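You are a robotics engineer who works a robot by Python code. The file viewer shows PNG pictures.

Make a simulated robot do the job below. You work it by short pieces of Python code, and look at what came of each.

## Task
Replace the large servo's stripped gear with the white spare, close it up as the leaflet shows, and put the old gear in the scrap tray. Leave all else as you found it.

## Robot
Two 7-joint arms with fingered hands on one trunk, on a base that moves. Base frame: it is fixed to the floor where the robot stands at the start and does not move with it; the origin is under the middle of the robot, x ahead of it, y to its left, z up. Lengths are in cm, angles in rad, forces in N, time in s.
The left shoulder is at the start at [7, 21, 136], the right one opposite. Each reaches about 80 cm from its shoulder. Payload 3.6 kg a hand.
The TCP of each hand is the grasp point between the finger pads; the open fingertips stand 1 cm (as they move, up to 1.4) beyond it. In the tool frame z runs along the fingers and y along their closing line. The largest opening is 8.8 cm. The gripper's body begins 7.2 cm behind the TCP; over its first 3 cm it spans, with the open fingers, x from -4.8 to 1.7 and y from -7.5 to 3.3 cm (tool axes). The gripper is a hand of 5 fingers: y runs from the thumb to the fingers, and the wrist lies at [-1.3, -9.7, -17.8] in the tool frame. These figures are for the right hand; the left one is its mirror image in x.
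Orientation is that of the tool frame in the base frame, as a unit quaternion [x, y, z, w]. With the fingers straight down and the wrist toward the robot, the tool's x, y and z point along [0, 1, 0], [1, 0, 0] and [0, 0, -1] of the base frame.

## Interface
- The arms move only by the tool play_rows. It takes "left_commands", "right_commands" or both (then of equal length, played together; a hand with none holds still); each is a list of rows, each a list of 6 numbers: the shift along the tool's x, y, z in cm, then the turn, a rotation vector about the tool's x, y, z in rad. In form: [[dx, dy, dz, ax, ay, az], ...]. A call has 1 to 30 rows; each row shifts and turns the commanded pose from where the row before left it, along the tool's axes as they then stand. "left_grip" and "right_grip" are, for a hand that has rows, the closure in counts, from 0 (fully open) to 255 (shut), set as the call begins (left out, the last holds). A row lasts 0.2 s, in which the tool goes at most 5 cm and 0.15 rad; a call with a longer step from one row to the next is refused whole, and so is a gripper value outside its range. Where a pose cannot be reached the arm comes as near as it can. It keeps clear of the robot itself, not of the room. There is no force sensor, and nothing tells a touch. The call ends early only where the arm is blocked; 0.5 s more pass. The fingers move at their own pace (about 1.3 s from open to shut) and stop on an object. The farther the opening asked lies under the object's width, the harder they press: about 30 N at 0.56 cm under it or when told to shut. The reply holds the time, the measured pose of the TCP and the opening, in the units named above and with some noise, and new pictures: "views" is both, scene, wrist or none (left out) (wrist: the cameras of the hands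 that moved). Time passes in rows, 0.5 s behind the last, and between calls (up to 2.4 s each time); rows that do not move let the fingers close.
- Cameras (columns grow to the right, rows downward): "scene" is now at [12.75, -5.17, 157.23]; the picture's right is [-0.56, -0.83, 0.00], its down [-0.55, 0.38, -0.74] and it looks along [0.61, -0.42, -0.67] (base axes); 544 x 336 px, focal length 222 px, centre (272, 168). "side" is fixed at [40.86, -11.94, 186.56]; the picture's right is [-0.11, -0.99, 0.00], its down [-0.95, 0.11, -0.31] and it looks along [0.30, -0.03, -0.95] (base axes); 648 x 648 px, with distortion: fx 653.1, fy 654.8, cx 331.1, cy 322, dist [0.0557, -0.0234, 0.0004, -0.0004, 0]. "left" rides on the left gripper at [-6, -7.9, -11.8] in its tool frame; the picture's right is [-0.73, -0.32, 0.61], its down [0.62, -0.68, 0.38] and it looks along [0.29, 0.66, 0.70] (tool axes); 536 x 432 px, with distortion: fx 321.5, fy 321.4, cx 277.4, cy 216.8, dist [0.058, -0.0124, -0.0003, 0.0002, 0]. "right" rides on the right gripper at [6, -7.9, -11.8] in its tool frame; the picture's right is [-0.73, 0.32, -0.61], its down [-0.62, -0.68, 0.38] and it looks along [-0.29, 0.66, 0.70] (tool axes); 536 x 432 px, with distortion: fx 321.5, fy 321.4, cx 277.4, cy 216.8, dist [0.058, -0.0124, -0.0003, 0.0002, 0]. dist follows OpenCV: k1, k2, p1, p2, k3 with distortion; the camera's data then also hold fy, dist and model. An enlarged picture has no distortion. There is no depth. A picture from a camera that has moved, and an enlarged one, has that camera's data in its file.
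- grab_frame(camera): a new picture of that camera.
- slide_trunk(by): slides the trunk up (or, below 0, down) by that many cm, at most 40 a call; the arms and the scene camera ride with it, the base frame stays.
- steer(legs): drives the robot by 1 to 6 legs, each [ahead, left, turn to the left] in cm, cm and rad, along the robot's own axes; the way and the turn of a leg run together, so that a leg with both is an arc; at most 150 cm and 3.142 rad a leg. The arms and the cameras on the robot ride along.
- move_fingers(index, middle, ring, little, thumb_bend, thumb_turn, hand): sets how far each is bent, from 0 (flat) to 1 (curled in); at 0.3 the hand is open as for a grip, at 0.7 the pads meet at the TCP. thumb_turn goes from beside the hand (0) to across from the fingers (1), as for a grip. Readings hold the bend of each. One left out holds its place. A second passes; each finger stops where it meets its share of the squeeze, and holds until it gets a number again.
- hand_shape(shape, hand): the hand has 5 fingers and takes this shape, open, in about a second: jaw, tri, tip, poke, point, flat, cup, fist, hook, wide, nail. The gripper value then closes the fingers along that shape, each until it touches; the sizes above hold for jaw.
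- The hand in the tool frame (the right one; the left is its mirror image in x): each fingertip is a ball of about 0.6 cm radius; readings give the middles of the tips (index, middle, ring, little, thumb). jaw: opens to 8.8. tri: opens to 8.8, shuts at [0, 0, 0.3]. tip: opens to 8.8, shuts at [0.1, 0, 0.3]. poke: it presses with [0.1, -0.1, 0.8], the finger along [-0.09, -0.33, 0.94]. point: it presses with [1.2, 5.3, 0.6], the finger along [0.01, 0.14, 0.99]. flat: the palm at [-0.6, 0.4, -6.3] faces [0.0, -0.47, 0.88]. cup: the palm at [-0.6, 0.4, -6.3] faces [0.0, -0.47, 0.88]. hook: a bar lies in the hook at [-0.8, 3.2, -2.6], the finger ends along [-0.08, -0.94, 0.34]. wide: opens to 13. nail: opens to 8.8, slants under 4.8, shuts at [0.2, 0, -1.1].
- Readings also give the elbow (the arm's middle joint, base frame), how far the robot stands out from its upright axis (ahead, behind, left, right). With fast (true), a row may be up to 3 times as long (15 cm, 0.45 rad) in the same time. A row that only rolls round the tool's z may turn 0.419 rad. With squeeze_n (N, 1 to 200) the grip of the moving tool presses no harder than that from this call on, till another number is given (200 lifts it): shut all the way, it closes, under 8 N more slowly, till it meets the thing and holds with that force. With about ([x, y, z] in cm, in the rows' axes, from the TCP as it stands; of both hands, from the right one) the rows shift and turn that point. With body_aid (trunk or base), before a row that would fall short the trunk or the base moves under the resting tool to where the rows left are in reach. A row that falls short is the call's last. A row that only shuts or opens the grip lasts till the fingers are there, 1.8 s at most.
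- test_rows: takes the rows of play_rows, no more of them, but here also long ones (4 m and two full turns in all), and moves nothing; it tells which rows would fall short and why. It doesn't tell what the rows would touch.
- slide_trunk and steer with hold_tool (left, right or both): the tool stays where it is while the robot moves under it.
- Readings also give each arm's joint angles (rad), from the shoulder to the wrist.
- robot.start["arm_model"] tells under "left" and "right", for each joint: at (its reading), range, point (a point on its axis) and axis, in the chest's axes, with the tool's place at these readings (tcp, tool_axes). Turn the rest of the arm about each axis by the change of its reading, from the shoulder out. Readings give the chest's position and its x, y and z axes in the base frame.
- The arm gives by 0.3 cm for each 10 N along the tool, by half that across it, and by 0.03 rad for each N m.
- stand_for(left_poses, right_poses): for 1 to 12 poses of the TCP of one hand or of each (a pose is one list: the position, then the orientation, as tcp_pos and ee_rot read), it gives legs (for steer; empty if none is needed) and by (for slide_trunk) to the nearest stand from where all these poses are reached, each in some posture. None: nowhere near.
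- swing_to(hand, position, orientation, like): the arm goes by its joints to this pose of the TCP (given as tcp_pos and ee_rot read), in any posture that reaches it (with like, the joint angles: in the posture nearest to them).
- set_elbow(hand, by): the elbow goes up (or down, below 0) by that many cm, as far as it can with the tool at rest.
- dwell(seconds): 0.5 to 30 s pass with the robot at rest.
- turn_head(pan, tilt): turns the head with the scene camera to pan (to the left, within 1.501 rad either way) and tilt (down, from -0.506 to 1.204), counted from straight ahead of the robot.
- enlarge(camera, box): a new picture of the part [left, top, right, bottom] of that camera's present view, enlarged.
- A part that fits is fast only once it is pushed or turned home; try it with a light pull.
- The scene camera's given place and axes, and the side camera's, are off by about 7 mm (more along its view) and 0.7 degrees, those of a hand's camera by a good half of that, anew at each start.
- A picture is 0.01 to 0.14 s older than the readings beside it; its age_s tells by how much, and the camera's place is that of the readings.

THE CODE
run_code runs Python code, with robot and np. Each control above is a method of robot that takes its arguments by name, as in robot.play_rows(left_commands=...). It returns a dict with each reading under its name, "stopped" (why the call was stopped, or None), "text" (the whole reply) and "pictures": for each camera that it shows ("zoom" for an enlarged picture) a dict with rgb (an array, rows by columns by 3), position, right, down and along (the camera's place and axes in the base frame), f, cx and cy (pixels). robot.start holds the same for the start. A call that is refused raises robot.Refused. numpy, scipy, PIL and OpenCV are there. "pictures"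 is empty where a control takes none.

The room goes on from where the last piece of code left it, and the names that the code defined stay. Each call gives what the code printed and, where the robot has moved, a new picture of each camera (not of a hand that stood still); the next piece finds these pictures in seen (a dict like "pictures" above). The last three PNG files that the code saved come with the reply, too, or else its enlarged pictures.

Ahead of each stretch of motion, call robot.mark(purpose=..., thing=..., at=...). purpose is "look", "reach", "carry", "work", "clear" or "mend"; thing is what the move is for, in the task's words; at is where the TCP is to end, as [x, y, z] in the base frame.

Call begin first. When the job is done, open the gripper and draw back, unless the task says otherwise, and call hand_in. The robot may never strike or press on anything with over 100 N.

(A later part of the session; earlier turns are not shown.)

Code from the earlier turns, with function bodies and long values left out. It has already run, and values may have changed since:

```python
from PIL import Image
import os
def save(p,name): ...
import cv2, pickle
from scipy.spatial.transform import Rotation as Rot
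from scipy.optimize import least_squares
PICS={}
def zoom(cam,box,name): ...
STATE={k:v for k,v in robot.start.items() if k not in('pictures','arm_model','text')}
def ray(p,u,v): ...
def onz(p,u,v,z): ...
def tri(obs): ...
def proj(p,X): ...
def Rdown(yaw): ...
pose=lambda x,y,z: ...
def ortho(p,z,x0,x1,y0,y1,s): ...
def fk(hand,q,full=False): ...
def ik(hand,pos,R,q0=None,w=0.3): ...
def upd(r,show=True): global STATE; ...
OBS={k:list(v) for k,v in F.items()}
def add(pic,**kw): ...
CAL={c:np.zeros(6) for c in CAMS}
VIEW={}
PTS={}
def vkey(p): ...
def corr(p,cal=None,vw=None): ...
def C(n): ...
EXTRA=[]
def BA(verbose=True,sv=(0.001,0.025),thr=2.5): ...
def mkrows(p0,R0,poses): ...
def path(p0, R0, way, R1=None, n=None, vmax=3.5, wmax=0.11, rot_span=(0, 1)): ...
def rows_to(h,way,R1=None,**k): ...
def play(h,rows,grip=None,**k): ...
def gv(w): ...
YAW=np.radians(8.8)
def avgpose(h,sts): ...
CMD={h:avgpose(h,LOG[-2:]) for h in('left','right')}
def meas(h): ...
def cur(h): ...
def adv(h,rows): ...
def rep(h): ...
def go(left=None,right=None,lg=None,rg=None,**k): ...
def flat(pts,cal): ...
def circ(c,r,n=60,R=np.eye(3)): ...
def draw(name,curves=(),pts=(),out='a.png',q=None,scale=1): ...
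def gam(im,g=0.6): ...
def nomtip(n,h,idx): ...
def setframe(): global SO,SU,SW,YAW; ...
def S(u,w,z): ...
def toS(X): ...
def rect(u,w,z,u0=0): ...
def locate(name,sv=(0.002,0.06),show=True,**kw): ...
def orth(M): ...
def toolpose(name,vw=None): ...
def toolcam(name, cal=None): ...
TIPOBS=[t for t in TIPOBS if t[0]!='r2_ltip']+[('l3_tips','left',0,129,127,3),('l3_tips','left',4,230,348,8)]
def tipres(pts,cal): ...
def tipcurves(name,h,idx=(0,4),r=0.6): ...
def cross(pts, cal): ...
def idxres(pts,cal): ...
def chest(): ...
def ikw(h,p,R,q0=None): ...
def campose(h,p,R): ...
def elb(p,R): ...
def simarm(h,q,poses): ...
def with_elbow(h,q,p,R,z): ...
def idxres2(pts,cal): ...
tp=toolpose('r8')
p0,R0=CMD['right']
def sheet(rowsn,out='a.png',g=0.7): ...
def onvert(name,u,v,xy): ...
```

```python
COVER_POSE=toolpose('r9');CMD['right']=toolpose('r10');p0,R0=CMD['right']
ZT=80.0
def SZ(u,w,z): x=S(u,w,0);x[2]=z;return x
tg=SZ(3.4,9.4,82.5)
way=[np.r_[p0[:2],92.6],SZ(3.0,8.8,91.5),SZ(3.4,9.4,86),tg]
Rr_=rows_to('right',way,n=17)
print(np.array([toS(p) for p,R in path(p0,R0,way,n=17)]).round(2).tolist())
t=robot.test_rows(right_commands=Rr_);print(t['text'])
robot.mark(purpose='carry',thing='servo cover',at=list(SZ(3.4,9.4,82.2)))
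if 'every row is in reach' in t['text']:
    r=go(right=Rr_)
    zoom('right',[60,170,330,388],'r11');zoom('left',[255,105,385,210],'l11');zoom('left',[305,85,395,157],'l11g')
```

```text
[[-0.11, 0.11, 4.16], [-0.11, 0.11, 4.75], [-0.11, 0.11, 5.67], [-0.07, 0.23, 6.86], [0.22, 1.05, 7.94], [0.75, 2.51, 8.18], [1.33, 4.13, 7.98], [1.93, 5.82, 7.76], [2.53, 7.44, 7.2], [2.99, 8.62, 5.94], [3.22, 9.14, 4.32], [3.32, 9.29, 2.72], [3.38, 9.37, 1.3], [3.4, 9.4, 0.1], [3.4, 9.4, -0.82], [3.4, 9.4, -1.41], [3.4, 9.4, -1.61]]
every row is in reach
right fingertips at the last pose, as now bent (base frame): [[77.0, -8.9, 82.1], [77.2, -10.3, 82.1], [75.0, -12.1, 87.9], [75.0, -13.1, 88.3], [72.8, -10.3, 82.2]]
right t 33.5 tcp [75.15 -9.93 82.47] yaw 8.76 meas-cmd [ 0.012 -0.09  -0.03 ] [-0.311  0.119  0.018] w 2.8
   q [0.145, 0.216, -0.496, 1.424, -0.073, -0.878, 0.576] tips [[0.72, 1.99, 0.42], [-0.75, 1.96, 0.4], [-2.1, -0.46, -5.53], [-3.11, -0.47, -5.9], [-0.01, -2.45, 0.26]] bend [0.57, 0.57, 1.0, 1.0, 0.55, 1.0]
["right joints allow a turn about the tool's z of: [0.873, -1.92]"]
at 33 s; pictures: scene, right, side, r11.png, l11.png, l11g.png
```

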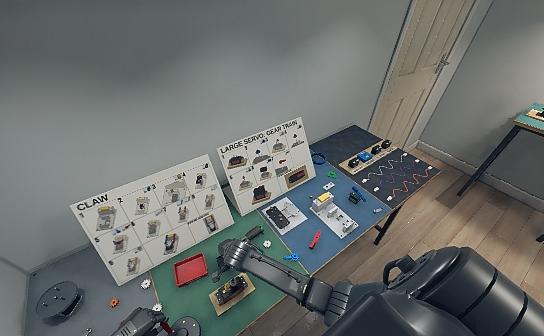

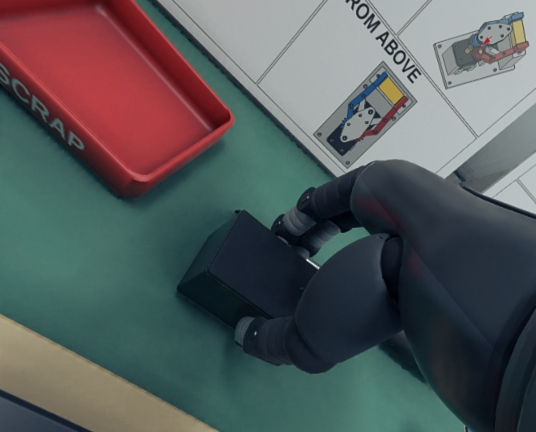

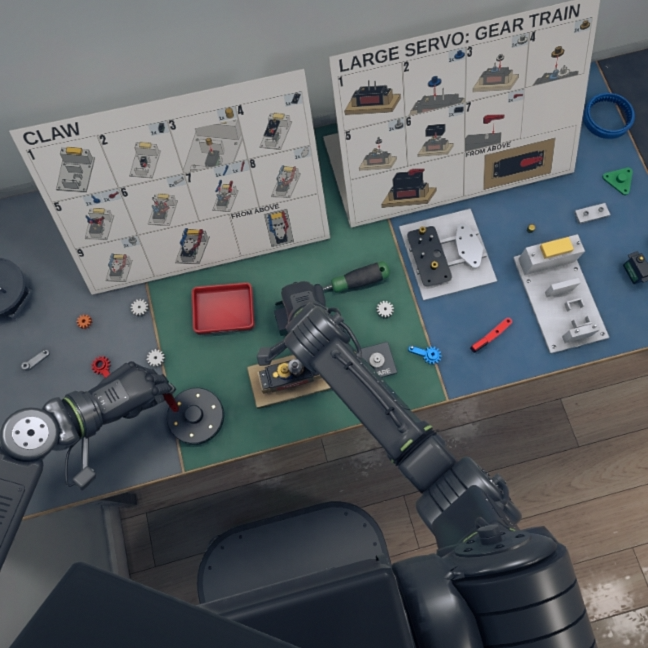

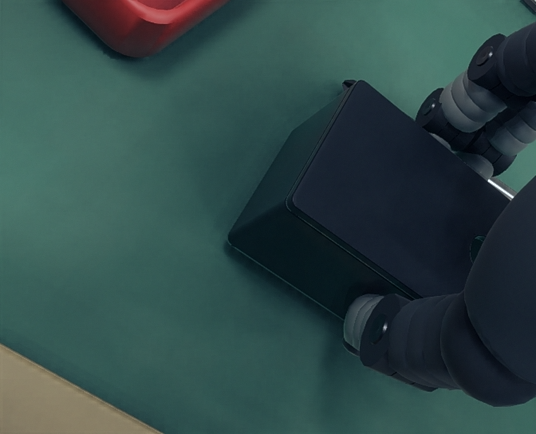

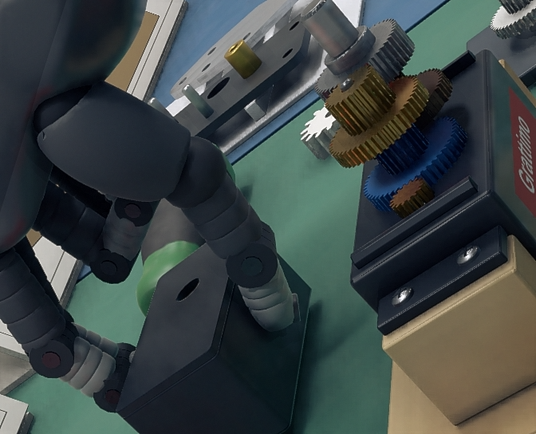

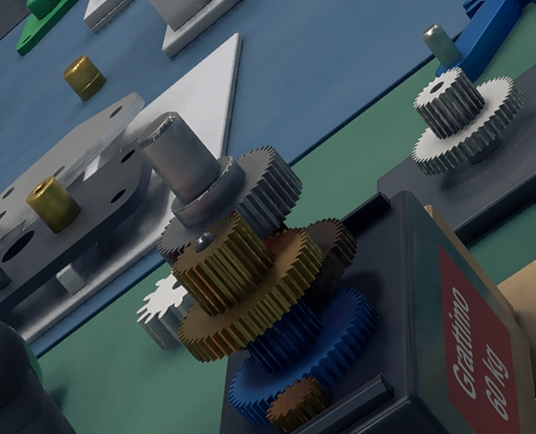

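```python
r=go(right=[[0,0,0.2,0,0,0],[0,0,0.14,0,0,0]])
zoom('right',[60,170,330,388],'r12');COVER_PARK=CMD['right']
robot.mark(purpose='clear',thing='servo cover',at=list(CMD['right'][0]+[0,0,6]))
r=go(right=[[0]*6],rg=gv(5.4))
zoom('right',[60,170,330,388],'r13')
p0,R0=CMD['right']
r=go(right=rows_to('right',[p0+[0,0,4.5],SZ(2.6,6,92)],n=7))
sheet([('r12','r13')])
zoom('right',[60,250,286,432],'r14');zoom('side',[238,320,346,428],'s14')
```

```text
right t 34.2 tcp [75.13 -9.96 82.15] yaw 8.76 meas-cmd [-0.01  -0.122 -0.01 ] [-0.311  0.119  0.018] w 2.83
   q [0.148, 0.211, -0.496, 1.408, -0.077, -0.867, 0.576] tips [[0.72, 1.99, 0.42], [-0.75, 1.96, 0.4], [-2.1, -0.46, -5.53], [-3.11, -0.47, -5.9], [-0.01, -2.45, 0.26]] bend [0.57, 0.57, 1.0, 1.0, 0.55, 1.0]
["right joints allow a turn about the tool's z of: [0.873, -1.92]"]
right t 36.1 tcp [75.12 -9.98 82.15] yaw 8.76 meas-cmd [-0.02  -0.142 -0.01 ] [-0.311  0.119  0.018] w 5.46
   q [0.148, 0.211, -0.496, 1.408, -0.077, -0.867, 0.576] tips [[0.72, 3.28, 0.4], [-0.69, 3.4, 0.3], [-2.04, -0.58, -4.71], [-2.96, -0.54, -5.3], [-0.02, -3.32, 0.26]] bend [0.45, 0.45, 0.96, 0.97, 0.46, 1.0]
["right joints allow a turn about the tool's z of: [0.873, -1.92]"]
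right t 37.9 tcp [71.63 -9.65 91.89] yaw 8.76 meas-cmd [-0.025 -0.072 -0.11 ] [-0.298 -0.043  0.017] w 5.46
   q [0.068, 0.284, -0.49, 1.864, -0.049, -1.22, 0.571] tips [[0.72, 3.28, 0.4], [-0.69, 3.4, 0.3], [-2.04, -0.58, -4.71], [-3.12, -0.71, -5.26], [-0.02, -3.32, 0.26]] bend [0.45, 0.45, 0.95, 0.96, 0.46, 1.0]
["right joints allow a turn about the tool's z of: [0.524, -3.665]"]
at 38 s; pictures: scene, right, side, a.png, r14.png, s14.png
```

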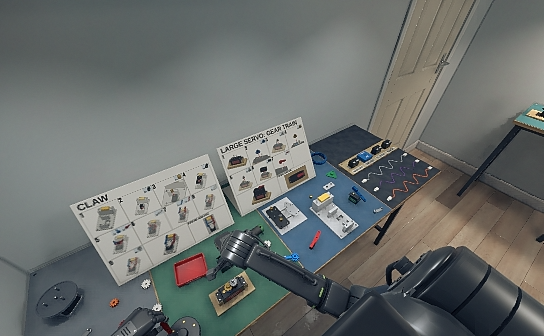

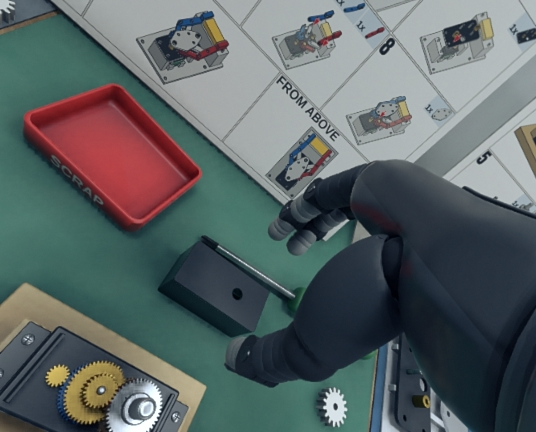

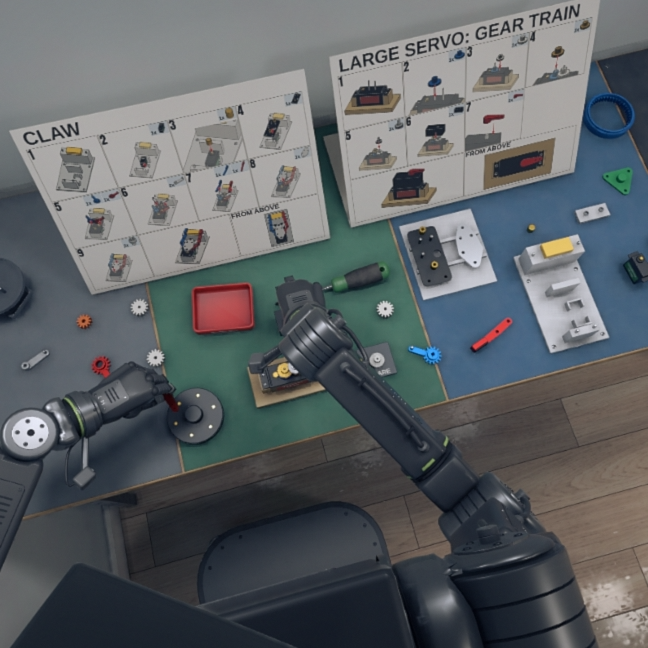

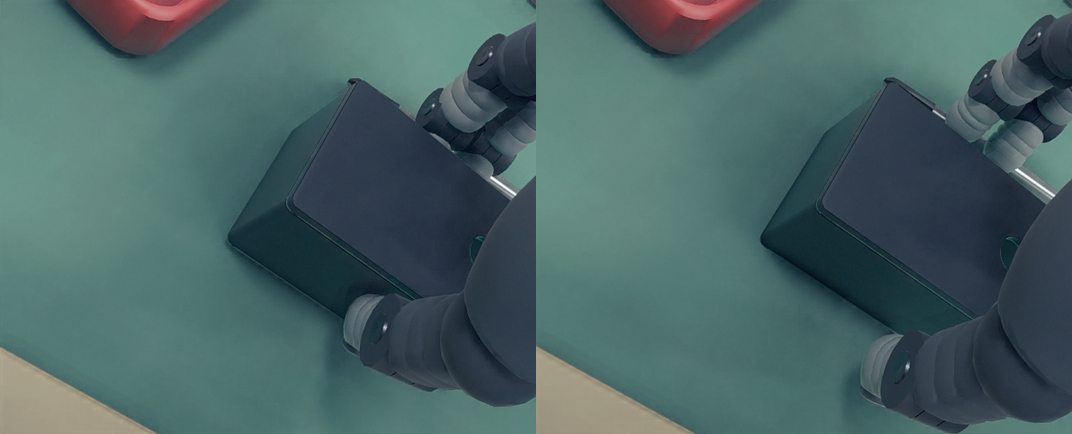

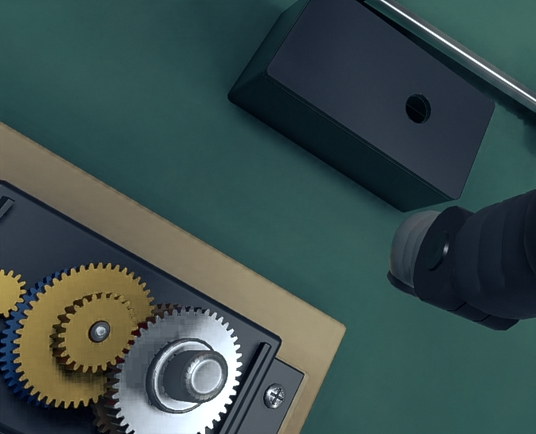

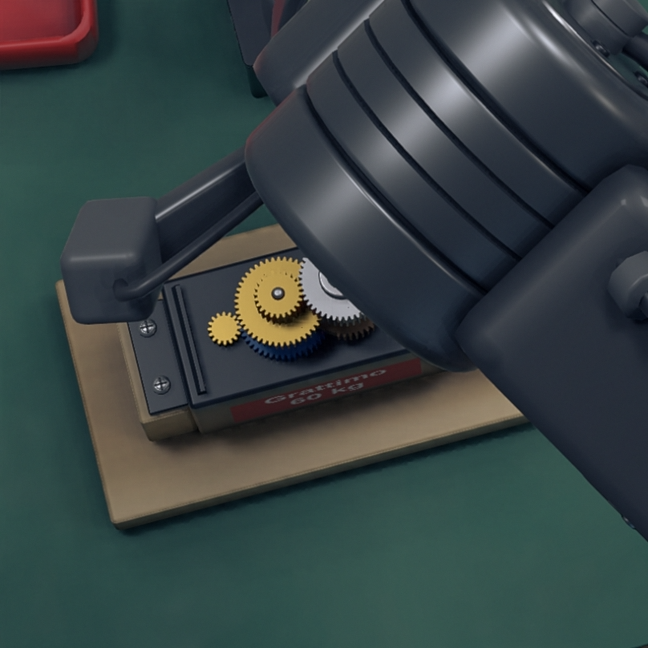

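```python
zoom('right',[35,335,195,432],'r14a');zoom('right',[0,275,110,400],'r14b');zoom('left',[315,98,404,170],'l14')
im=cv2.resize(gam(PICS['l14']['rgb'],0.7),None,fx=2,fy=2,interpolation=cv2.INTER_CUBIC);Image.fromarray(im).save('l14.png')
```

```text
at 38 s; pictures: r14a.png, r14b.png, l14.png
```

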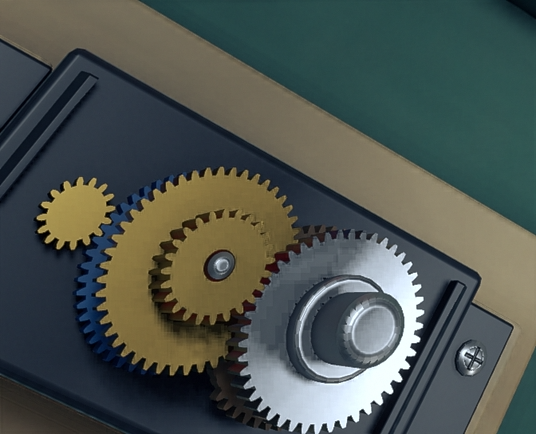

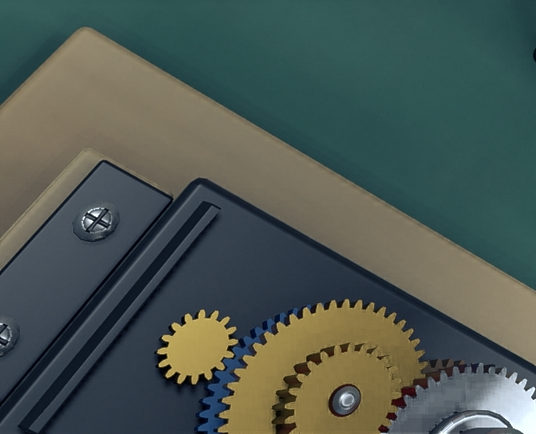

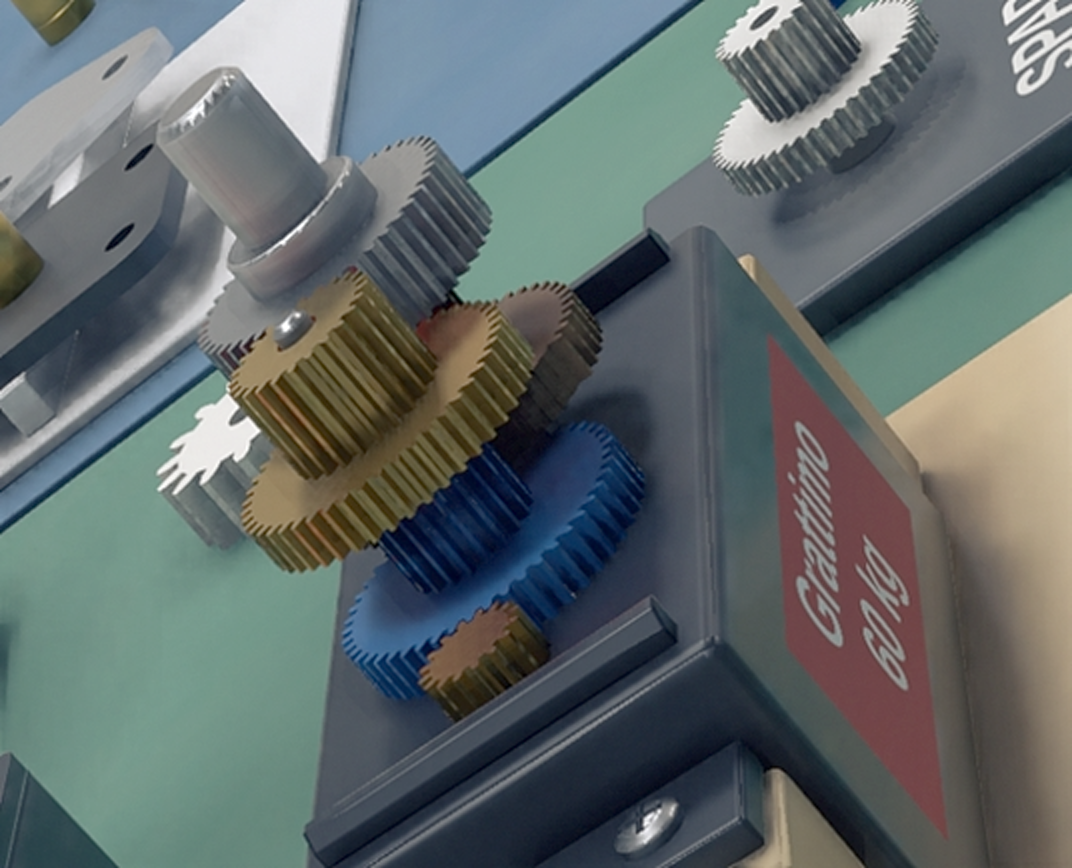

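```python
add('r14a',scr_RB=(473,357),pin1=(222,265),shaft2=(372,329),mot=(76,213))
add('r14b',scr_LB=(96,218.5),pin1=(347,401),base_LB=(85,26),mot=(198,347))
add('r14',base_RB=(347,326),scr_RB=(275,396))
add('l14',pin1=(145,161.5),shaft2=(96,49),mot=(234,322),scr_LF=(323,411),spare_hole=(382,9.5))
add('s14',pin1=(278,293.5),mot=(224,328),scr_LB=(147,327.5),scr_LF=(160.5,384))
add('l11',scr_LB=(402,295.5),scr_LF=(468,253));add('l11g',pin1=(203.5,239),spare_hole=(437,89))
print(PICS['l14']['position'],PICS['l11']['position'])
# the left hand stands still: all its waiting pictures share one true pose
def share(n,ref):
    for k in('position','right','down','along'): PICS[n][k]=PICS[ref][k]
for n in('l9','l10','l11','l11g','l14'): share(n,'l8')
BA(sv=(0.002,0.08),thr=2);setframe()
for k in('pin1','shaft2','shaft','mot','spare_hole'): print(k,toS(PTS[k]),PTS[k])
def gearc(u,w,spec):
    return [circ(S(u,w,z),r) for r,z in spec]
```

```text
[52.04 18.45 96.15] [52.04 18.45 96.15]
rms 0.5870760076723851
side [-0.315  0.059 -0.092] [-0.106 -0.078  0.346] +- [0.147 0.132 0.097] [0.245 0.267 0.171]
scene [-0.24   0.307  0.225] [ 0.434 -0.13  -0.28 ] +- [0.19  0.171 0.152] [0.249 0.255 0.192]
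left [ 0.126 -0.324  0.404] [ 0.066  0.302 -0.106] +- [0.123 0.108 0.101] [0.042 0.046 0.07 ]
right [-0.235 -0.439  0.142] [ 0.147 -0.465 -0.291] +- [0.129 0.133 0.103] [0.052 0.049 0.069]
  out s0_servo base_RF [0.865 2.421]
  out s0_servo covRB [-1.015  2.15 ]
  out c1_servo spare_hole [0.878 1.909]
  out l2_servo base_RF [-1.51  -1.331]
  out l14 scr_LF [2.216 0.559]
  out r0_spare pad_FL [ 1.861 -1.781]
  out r0_hand jc [1.275 2.316]
frame [65.306 -7.956 84.148] 8.865608389558332
pin1 [-0.581 -0.     3.27 ] [65.216 -7.382 87.418]
shaft2 [ 1.094 -0.     4.635] [65.474 -9.037 88.783]
shaft [ 1.085 -0.115  4.612] [65.36  -9.045 88.76 ]
mot [-2.198 -0.006  1.028] [64.961 -5.785 85.176]
spare_hole [14.52  -1.007 -1.884] [ 66.549 -22.458  82.264]
at 38 s; pictures: none, as the robot has not moved
```

```python
def sil(name,u,v,uw):
    X=S(uw[0],uw[1],0);z,r=onvert(name,u,v,X);return round(float(z-SO[2]),2),round(float(r),2)
for lab,uw,pp in[('brass pin top',(-0.58,0),[(231,385),(355,270)]),('brass pin bot',(-0.58,0),[(300,475),(436,365)]),('brass wheel top',(-0.58,0),[(245,528),(490,303)]),('brass wheel bot',(-0.58,0),[(290,572),(533,362)]),
 ('blue pin bot',(-0.58,0),[(425,590),(532,500)]),('blue top',(-0.58,0),[(346,645),(597,423)]),('blue bot',(-0.58,0),[(392,698),(645,480)]),
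 ('out top',(1.1,0),[(202,347),(427,138)]),('out bot',(1.1,0),[(492,213)]),('collar top',(1.1,0),[(229,268),(347,157)]),('collar bot',(1.1,0),[(255,298),(378,197)]),('shaft',(1.1,0),[(160,140),(238,72),(245,248),(325,178)]),('old',(1.13,0),[(562,284),(602,335)])]:
    print(lab,[sil('l14',u/2,v/2,uw) for u,v in pp])
zoom('left',[352,78,441,150],'l14s');share('l14s','l8')
G_OUT=[(1.25,2.55),(1.25,3.2),(0.6,3.2),(0.6,3.5),(0.4,3.5),(0.4,4.55)]
G_BR=[(1.3,1.9),(1.3,2.3),(0.68,2.3),(0.68,3.2)]
G_BL=[(1.3,0.62),(1.3,1.02)]
draw('r14a',gearc(1.1,0,G_OUT)+gearc(-0.58,0,G_BR)+gearc(-0.58,0,G_BL),scale=2)
```

```text
brass pin top [(3.23, 0.6), (3.24, 0.58)]
brass pin bot [(2.35, 0.65), (2.28, 0.58)]
brass wheel top [(2.34, 1.21), (2.37, 1.15)]
brass wheel bot [(1.83, 1.17), (1.81, 1.12)]
blue pin bot [(0.99, 0.52), (0.98, 0.49)]
blue top [(1.09, 1.22), (1.12, 1.19)]
blue bot [(0.52, 1.23), (0.52, 1.19)]
out top [(3.15, 1.13), (3.18, 1.11)]
out bot [(2.39, 1.12)]
collar top [(3.46, 0.59), (3.48, 0.58)]
collar bot [(3.14, 0.59), (3.08, 0.57)]
shaft [(4.57, 0.37), (4.54, 0.37), (3.49, 0.41), (3.47, 0.36)]
old [(1.58, 1.18), (1.05, 1.17)]
at 38 s; pictures: l14s.png, a.png
```

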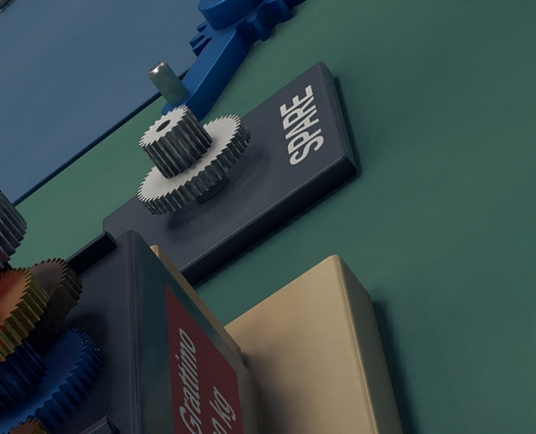

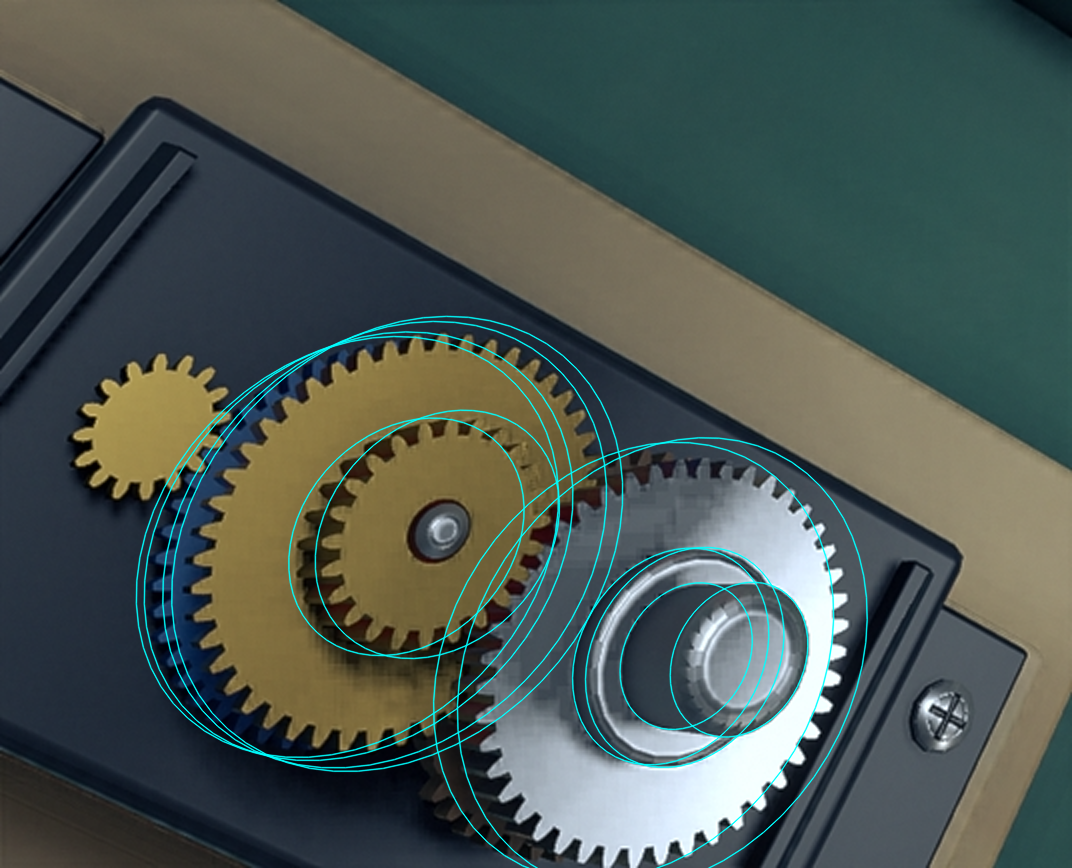

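```python
G_OUT=[(1.13,2.39),(1.13,3.15),(0.59,3.15),(0.59,3.47),(0.385,3.47),(0.385,4.55)]
G_BR=[(1.18,1.83),(1.18,2.33),(0.62,2.33),(0.62,3.23)]
def Rg(th=-3.5,dy=0): return Rdown(YAW+np.radians(dy))@Rot.from_rotvec([np.radians(th),0,0]).as_matrix()
PC=np.array([0,-0.12,0.3])
CMD['right']=toolpose('r14a');print(CMD['right'][0])
tg=S(1.094,0,4.17)-Rg()@PC
robot.mark(purpose='reach',thing='grey output gear',at=list(tg))
upd(robot.hand_shape(shape='tip',hand='right'));rep('right')
r=go(right=rows_to('right',[tg+[0,0,2.6],tg],Rg(),n=8,rot_span=(0,0.7)),rg=gv(2.3))
zoom('right',[140,195,330,348],'r15');zoom('left',[300,88,400,168],'l15');share('l15','l8')
```

```text
[71.703 -9.613 91.982]
right t 38.8 tcp [71.63 -9.64 91.88] yaw 8.76 meas-cmd [-0.073 -0.027 -0.102] [-0.284  0.06   0.022] w 8.12
   q [0.068, 0.284, -0.49, 1.864, -0.047, -1.22, 0.569] tips [[0.08, 4.86, 0.19], [-0.74, -0.19, -3.54], [-2.04, -0.58, -4.71], [-3.12, -0.71, -5.26], [-0.02, -4.97, 0.15]] bend [0.3, 0.9, 0.95, 0.96, 0.34, 0.99]
right t 41.1 tcp [65.45 -9.07 88.63] yaw 9.02 meas-cmd [-0.125 -0.049  0.005] [-0.367  0.138  0.133] w 2.32
   q [-0.138, 0.286, -0.541, 1.932, -0.253, -1.086, 0.672] tips [[0.02, 1.67, 0.27], [-0.69, -0.34, -3.91], [-2.04, -0.58, -4.71], [-3.03, -0.68, -5.12], [-0.04, -1.82, 0.2]] bend [0.59, 0.93, 0.95, 0.96, 0.6, 1.0]
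["right joints allow a turn about the tool's z of: [0.873, -4.538]"]
at 41 s; pictures: scene, right, side, r15.png, l15.png
```

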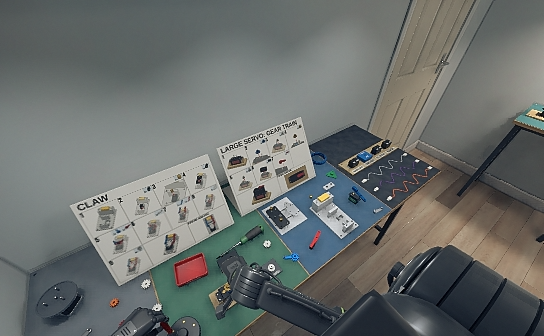

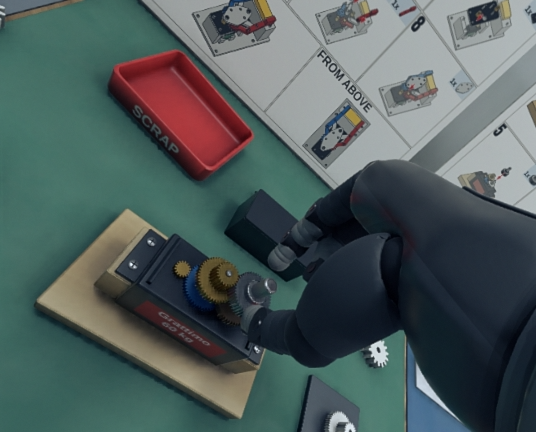

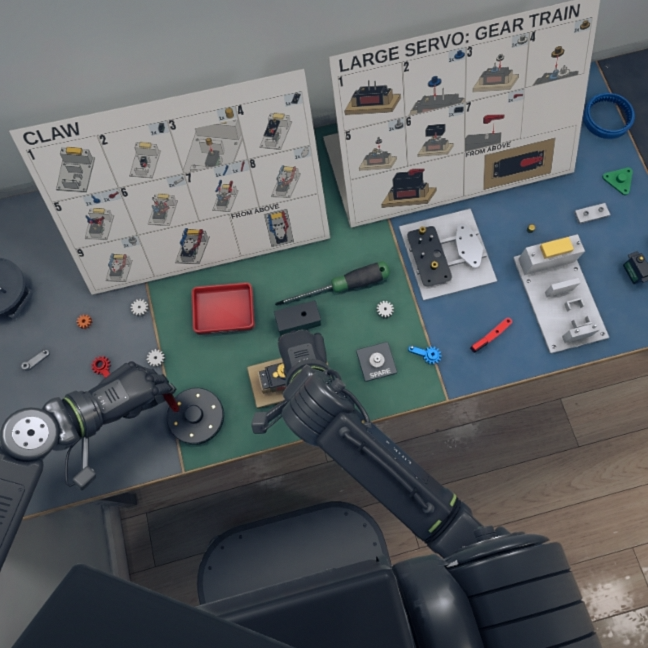

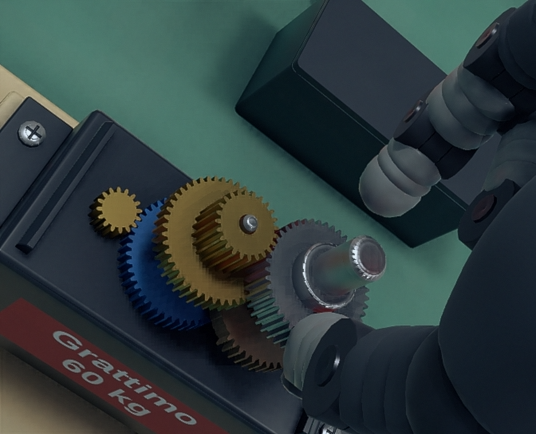

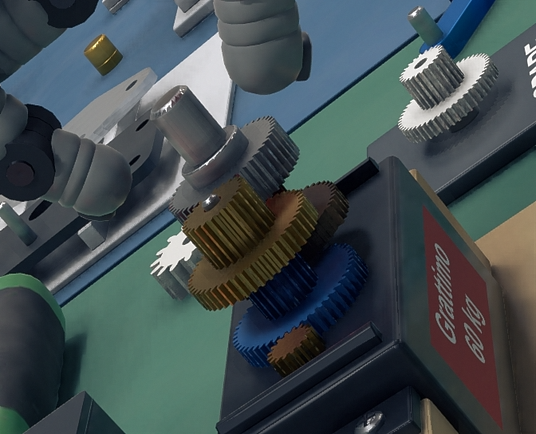

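```python
tp=locate('r15',scr_LB=(33,132.5),pin1=(250,222),shaft2=(369,257),mot=(118.5,210))
def showhand(tp,h='right'):
    print('tcp',toS(tp[0]),'rot',np.degrees(Rot.from_matrix(Rdown(YAW).T@tp[1]).as_rotvec()),'tips',[toS(tp[0]+tp[1]@STATE[h+'_fingertips'][i]) for i in(0,4)],'PC',toS(tp[0]+tp[1]@PC))
showhand(tp)
print(proj(C('l15'),[PTS['pin1'],PTS['shaft2'],PTS['mot']]))
X,e=tri([(C('r15'),391,185),(C('l15'),97,186)]);print('index',toS(X),e)
X,e=tri([(C('r15'),322,354),(C('l15'),262,54)]);print('thumb',toS(X),e)
t,R=tp;cs=[]
for n in('r15','l15'):
    q=C(n);cv=[]
    for i in(0,4):
        c=t+R@np.array(STATE['right_fingertips'][i]);d=c-q['position'];d/=np.linalg.norm(d);a=np.cross(d,[0,0,1.]);a/=np.linalg.norm(a);cv.append(circ(c,0.6,R=np.stack([a,np.cross(d,a),d],1)))
    draw(n,cv+gearc(1.094,0,G_OUT),out='x'+n+'.png');cs.append(np.asarray(Image.open('x'+n+'.png')));os.remove('x'+n+'.png')
Image.fromarray(gam(np.hstack(cs),0.7)).save('a.png')
```

```text
loc r15 [ 0.022 -0.032  0.06 ] [0.021 0.027 0.087] res [-1.4 -0.1  0.5  1.3  0.4 -0.8  0.3 -0.6]
tcp [1.139 0.016 4.582] rot [-3.233 -0.458 -0.102] tips [array([1.117, 1.699, 4.407]), array([ 1.184, -1.789,  4.28 ])] PC [ 1.141 -0.087  4.276]
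[[209.697 199.36 ]
 [165.533  99.162]
 [290.    341.523]]
index [1.247 1.938 4.156] [0.016, 0.016]
thumb [ 1.176 -1.683  4.166] [0.027, 0.027]
at 41 s; pictures: a.png
```

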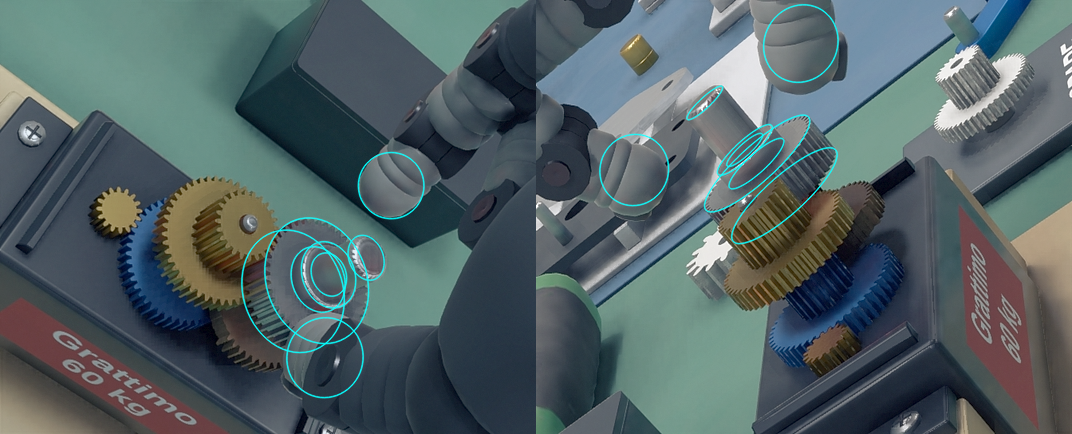

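```python
add('r15',ri15=(391,185),rt15=(322,354));add('l15',ri15=(96,183),rt15=(262,53),pin1=(210,200),mot=(290,341))
TIP3=[('r15','ri15',0,0.07),('r15','rt15',4,0.08)]
def tip3(pts,cal):
    out=[]
    for n,k,i,s in TIP3:
        h=PICS[n]['cam'];q=corr(PICS[n],cal[h]);qt=toolcam(n,cal[h])
        X=np.array([q['right'],q['down'],q['along']])@(pts[k]-q['position']);Y=np.array([qt['right'],qt['down'],qt['along']])@(np.array(PICS[n]['st'][h+'_fingertips'][i])-qt['position'])
        out+=list((X-Y)/s)
    return np.array(out)
EXTRA.append(tip3)
BA(sv=(0.002,0.08),thr=2.3);setframe();print(tip3(PTS,CAL),tipres(PTS,CAL))
tp=toolpose('r15');showhand(tp);print(toS(PTS['ri15']),toS(PTS['rt15']))
for k in('pin1','shaft2','mot','spare_hole'): print(k,toS(PTS[k]),PTS[k])
print('table',onvert('l8b',410,293,PTS['base_LF']))
```

```text
rms 0.592330037223194
side [-0.33   0.072 -0.066] [-0.12  -0.061  0.279] +- [0.146 0.13  0.097] [0.241 0.266 0.169]
scene [-0.25   0.33   0.239] [ 0.441 -0.142 -0.354] +- [0.19  0.171 0.152] [0.249 0.255 0.191]
left [ 0.134 -0.323  0.442] [ 0.061  0.3   -0.177] +- [0.123 0.108 0.1  ] [0.042 0.046 0.065]
right [-0.278 -0.455  0.117] [ 0.154 -0.487 -0.378] +- [0.128 0.131 0.101] [0.05  0.048 0.062]
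  out s0_servo base_RF [0.877 2.4  ]
  out s0_servo covRB [-0.97   2.147]
  out r0_spare pad_FL [ 1.83  -1.768]
  out r0_hand jc [1.314 2.31 ]
frame [65.241 -7.957 84.21 ] 8.832426303901856
[ 0.015 -0.002  2.39  -0.578 -0.406  0.401] [-0.527 -0.41  -2.052 -0.028  1.327  0.474 -0.445  0.664 -1.544  0.181  1.519 -0.546  0.496  0.902  0.107  0.568  0.15  -0.458]
tcp [1.159 0.085 4.523] rot [-3.194 -0.491 -0.165] tips [array([1.136, 1.767, 4.346]), array([ 1.206, -1.721,  4.222])] PC [ 1.162 -0.018  4.217]
[1.186 1.883 4.236] [ 1.162 -1.691  4.186]
pin1 [-0.589 -0.001  3.272] [65.149 -7.375 87.481]
shaft2 [ 1.087 -0.002  4.638] [65.405 -9.031 88.847]
mot [-2.202 -0.01   1.033] [64.893 -5.782 85.243]
spare_hole [14.518 -1.007 -1.881] [ 66.475 -22.457  82.329]
table (np.float64(80.10406246228962), np.float64(0.004831893410045594))
at 41 s; pictures: none, as the robot has not moved
```

```python
CMD['right']=toolpose('r15')
def dS(du,dw,dz): return du*SU+dw*SW+np.array([0,0,dz])
def shift(h,d,n=1):
    p0,R0=CMD[h];return mkrows(p0,R0,[(p0+np.array(d)*(3*t*t-2*t**3 if n>2 else t),R0) for t in np.arange(1,n+1)/n])
r=go(right=shift('right',dS(-0.07,-0.02,-0.05))+[[0]*6]*3,rg=255,squeeze_n=8)
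def look(i,lb=[300,88,400,168],rb=[140,195,330,348]):
    zoom('right',rb,'r%d'%i);zoom('left',lb,'l%d'%i);share('l%d'%i,'l8')
look(16)
robot.mark(purpose='carry',thing='grey output gear',at=list(SZ(9.3,-3.8,82.1)))
r=go(right=shift('right',[0,0,1.5],5))
look(17,lb=[290,72,390,152])
sheet([('r16','l16'),('r17','l17')])
```

```text
right t 43.4 tcp [65.53 -8.85 88.52] yaw 9.02 meas-cmd [ 0.058  0.173 -0.163] [ 0.169 -0.088  0.016] w 0.23
   q [-0.138, 0.284, -0.543, 1.927, -0.257, -1.084, 0.674] tips [[0.06, 0.55, 0.48], [-0.8, -0.2, -4.71], [-2.05, -0.54, -5.19], [-2.92, -0.64, -5.66], [0.02, -1.01, 0.18]] bend [0.68, 0.99, 1.0, 1.0, 0.67, 1.0]
["right joints allow a turn about the tool's z of: [0.873, -4.538]"]
right t 44.8 tcp [65.51 -8.96 90.2 ] yaw 9.02 meas-cmd [0.038 0.063 0.017] [0.157 0.074 0.016] w 0.22
   q [-0.136, 0.29, -0.536, 1.981, -0.241, -1.134, 0.654] tips [[0.06, 0.55, 0.48], [-0.7, -0.19, -4.66], [-2.05, -0.54, -5.19], [-2.92, -0.64, -5.66], [-0.03, -0.9, 0.31]] bend [0.68, 0.98, 1.0, 1.0, 0.67, 1.0]
["right joints allow a turn about the tool's z of: [0.698, -4.538]"]
at 45 s; pictures: scene, right, side, a.png
```

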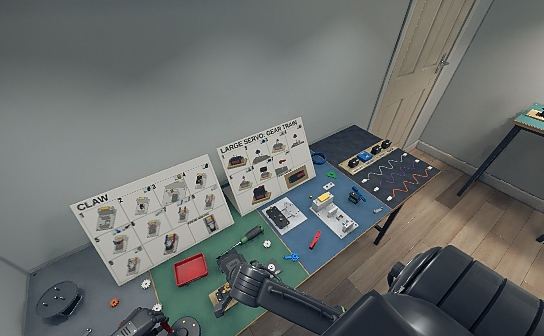

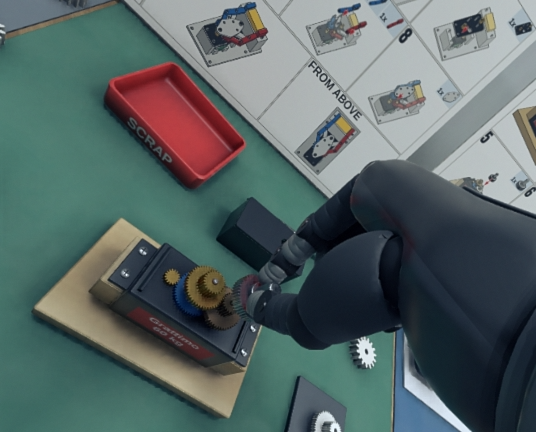

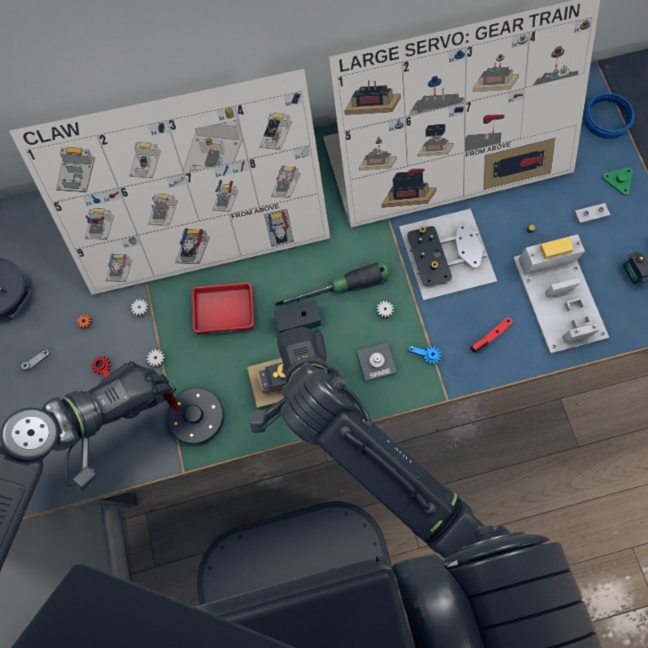

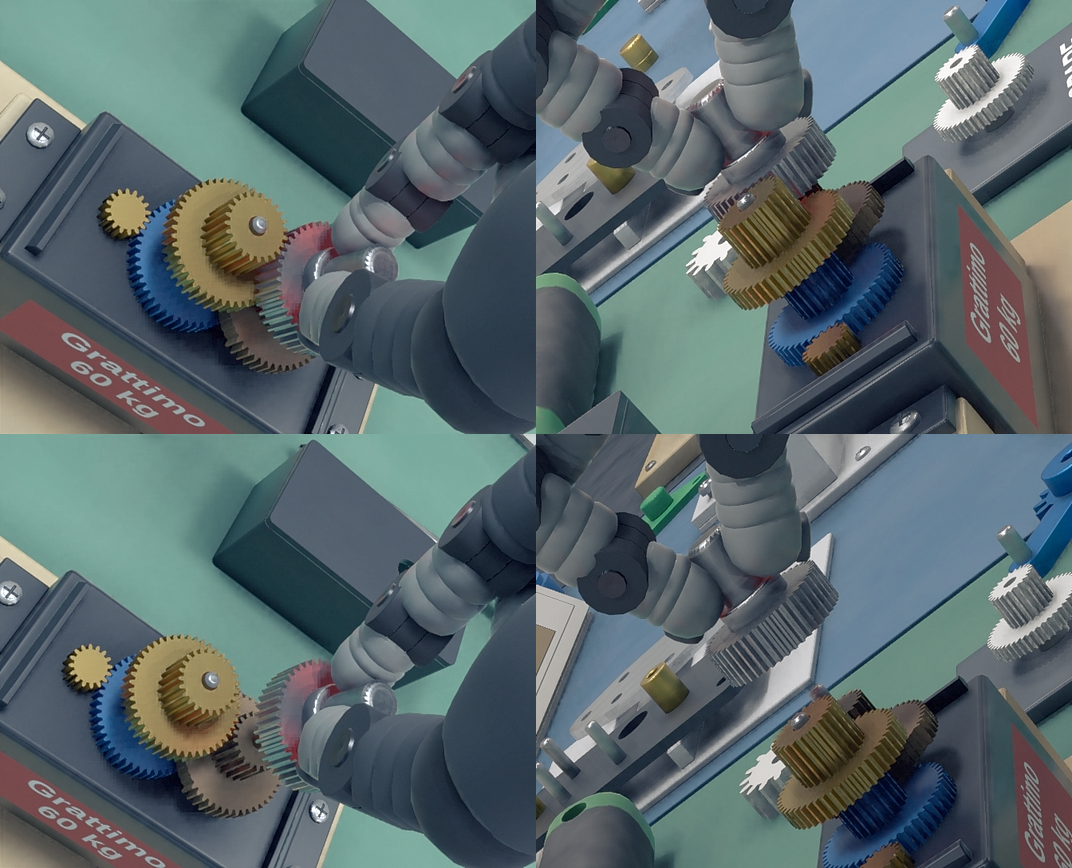

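```python
def zoom2(cam,box,name,g=0.7):
    zoom(cam,box,name)
    if cam=='left': share(name,'l8')
    Image.fromarray(cv2.resize(gam(PICS[name]['rgb'],g),None,fx=2,fy=2,interpolation=cv2.INTER_CUBIC)).save(name+'.png')
zoom2('right',[200,252,290,324],'r17z');zoom2('left',[292,72,381,144],'l17z')
print(toS(locate('r16',scr_LB=(40,135),pin1=(259,224),mot=(126,212.5))[0]))
print(toS(locate('r17',scr_LB=(10,158),pin1=(211,246),mot=(90,232),scr_RB=(321,377))[0]))
```

```text
loc r16 [ 0.032 -0.09  -0.001] [0.043 0.002 0.057] res [-0.7 -0.5  0.1  1.1  0.8 -0.9]
[1.039 0.055 4.422]
loc r17 [0.061 0.068 0.018] [-0.025  0.013  0.001] res [-0.9  0.1 -1.1  0.1  1.4  0.   0.3 -0.1]
[1.133 0.051 5.906]
at 45 s; pictures: r17z.png, l17z.png
```

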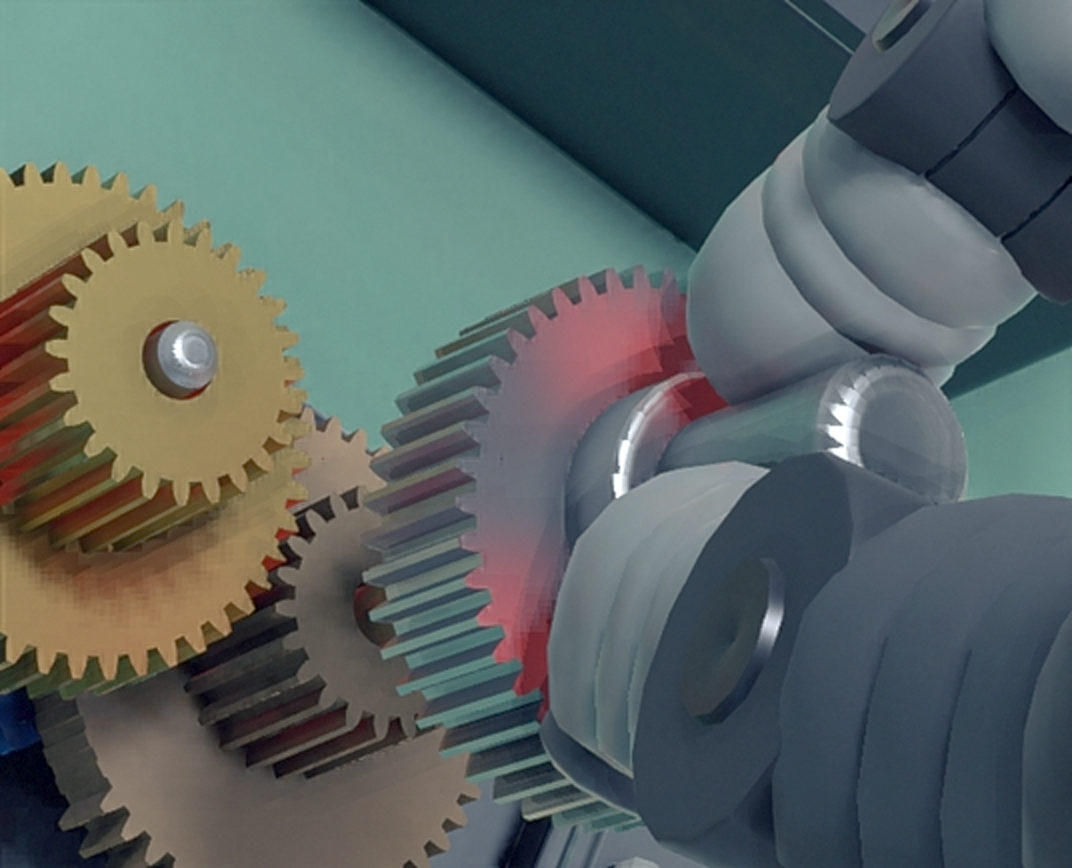

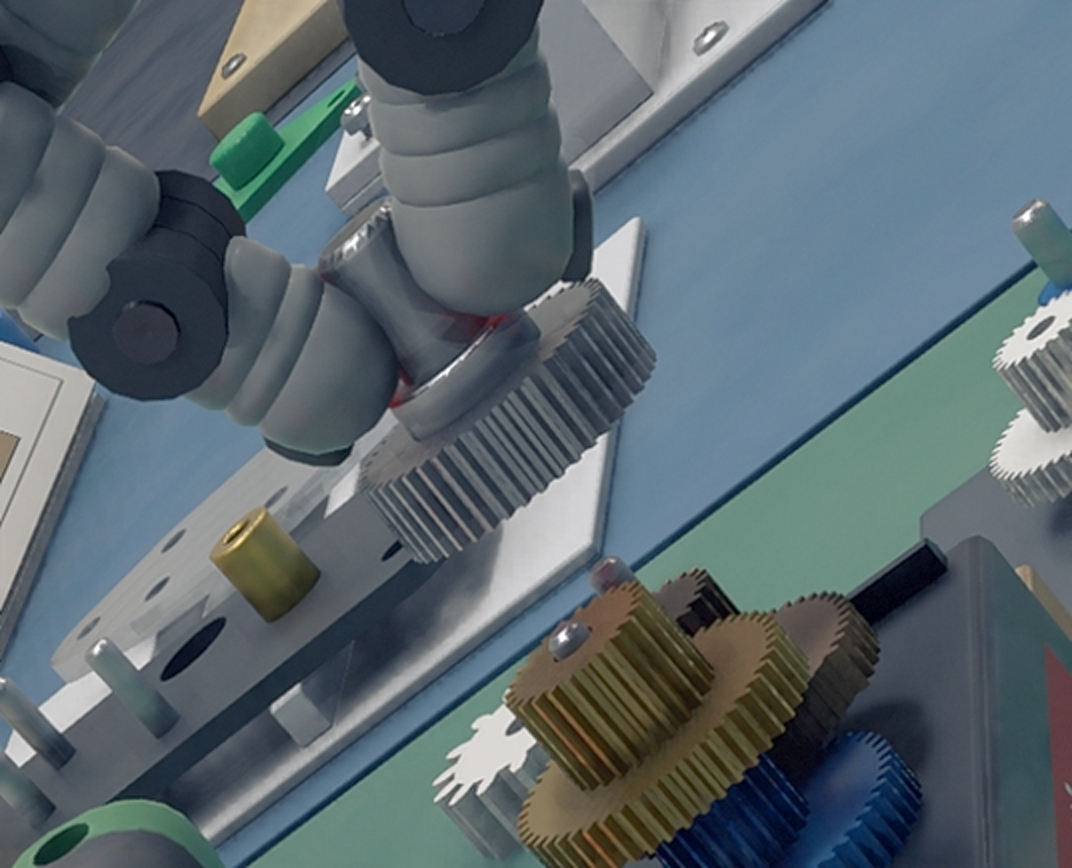

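```python
def RS(): return np.stack([SU,SW,[0,0,1.]],1)
def gpose(x):   # x: u,w,z of the bottom centre (servo frame), lean of the axis toward +u, +w (rad)
    a=RS()@np.array([np.tan(x[3]),np.tan(x[4]),1]);a/=np.linalg.norm(a);e=np.cross(SW,a);e/=np.linalg.norm(e)
    return S(*x[:3]),np.stack([e,np.cross(a,e),a],1)
def gcurves(x,model):
    c,R=gpose(x);return [circ(c+R[:,2]*h,r,181,R) for r,h in model]
def segd(P2,u):
    a,b=P2[:-1],P2[1:];d=b-a;t=np.clip(((u-a)*d).sum(1)/np.maximum((d*d).sum(1),1e-9),0,1);e=u-(a+t[:,None]*d);i=np.argmin((e*e).sum(1))
    return np.linalg.norm(e[i])*np.sign(d[i,0]*e[i,1]-d[i,1]*e[i,0])
def fitgear(obs,model,x0,sc=2,show=True,prior=None):
    Q={n:C(n) for n in obs}
    def f(x):
        cv=gcurves(x,model);c,R=gpose(x);out=[]
        for n,o in obs.items():
            for k,pp in o.items():
                if isinstance(k,tuple): out+=list(proj(Q[n],c+R[:,2]*k[1])[0]-np.array(pp)/sc)
                else:
                    P2=proj(Q[n],cv[k]);out+=[segd(P2,np.array(u)/sc) for u in pp]
        out+=list(np.array(x[3:])/0.2)
        return np.array(out)
    s=least_squares(f,x0,loss='soft_l1',f_scale=1.5,x_scale=[1,1,1,.3,.3]);x=s.x
    sd=np.sqrt(np.diag(np.linalg.pinv(s.jac.T@s.jac)))
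    print('bottom',x[:3],'lean deg',np.degrees(x[3:]),'sd',sd[:3],np.degrees(sd[3:]),'res',s.fun.round(1))
    if show:
        ims=[]
        for n in obs:
            PICS['tmp']=dict(PICS[n]);PICS['tmp']['rgb']=gam(PICS[n]['rgb'],0.7);draw('tmp',gcurves(x,model),out='tmp.png');ims.append(np.asarray(Image.open('tmp.png')).copy());os.remove('tmp.png')
        Image.fromarray(np.hstack(ims)).save('a.png')
    return x
M_OUT=[(1.13,0),(1.13,0.76),(0.59,0.76),(0.59,1.08),(0.385,1.08),(0.385,2.16)]
x=fitgear({'r17z':{0:[(460,334),(413,377),(383,428),(364,485),(362,575),(378,650),(418,720),(468,777),(523,815)],1:[(638,267),(582,280),(530,312),(491,360),(467,425),(459,505),(468,580),(498,655)],('c',2.24):(905,432)},
 'l17z':{0:[(424,563),(480,538),(560,475),(630,402),(656,360)],1:[(360,475),(372,490),(440,462),(520,390),(597,283)],2:[(415,440),(540,345)],5:[(320,270)]}},M_OUT,[1.1,0,3.9,0,0])
print(onvert('l17z',603/2,566/2,S(1.13,0,0)),onvert('l17z',603/2,566/2,S(1.13,0,0))[0]-SO[2])
```

```text
bottom [ 1.23  -0.109  3.969] lean deg [ 0.513 -0.53 ] sd [0.007 0.01  0.01 ] [0.339 0.412] res [ 1.5  0.5 -0.1  0.5 -0.1  0.5 -1.8 -1.9 -1.1 -1.  -1.6 -0.9 -0.1 -0.3  0.2  1.4  1.1 -0.7  1.9 -1.1 -4.  -4.4 -3.2 -0.5 -1.  -0.9  3.1  1.6  1.4  0.   4.4
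 -1.4  0.  -0. ]
(np.float64(87.21027233763509), np.float64(0.0032725305025611932)) 3.0006216063907374
at 45 s; pictures: a.png
```

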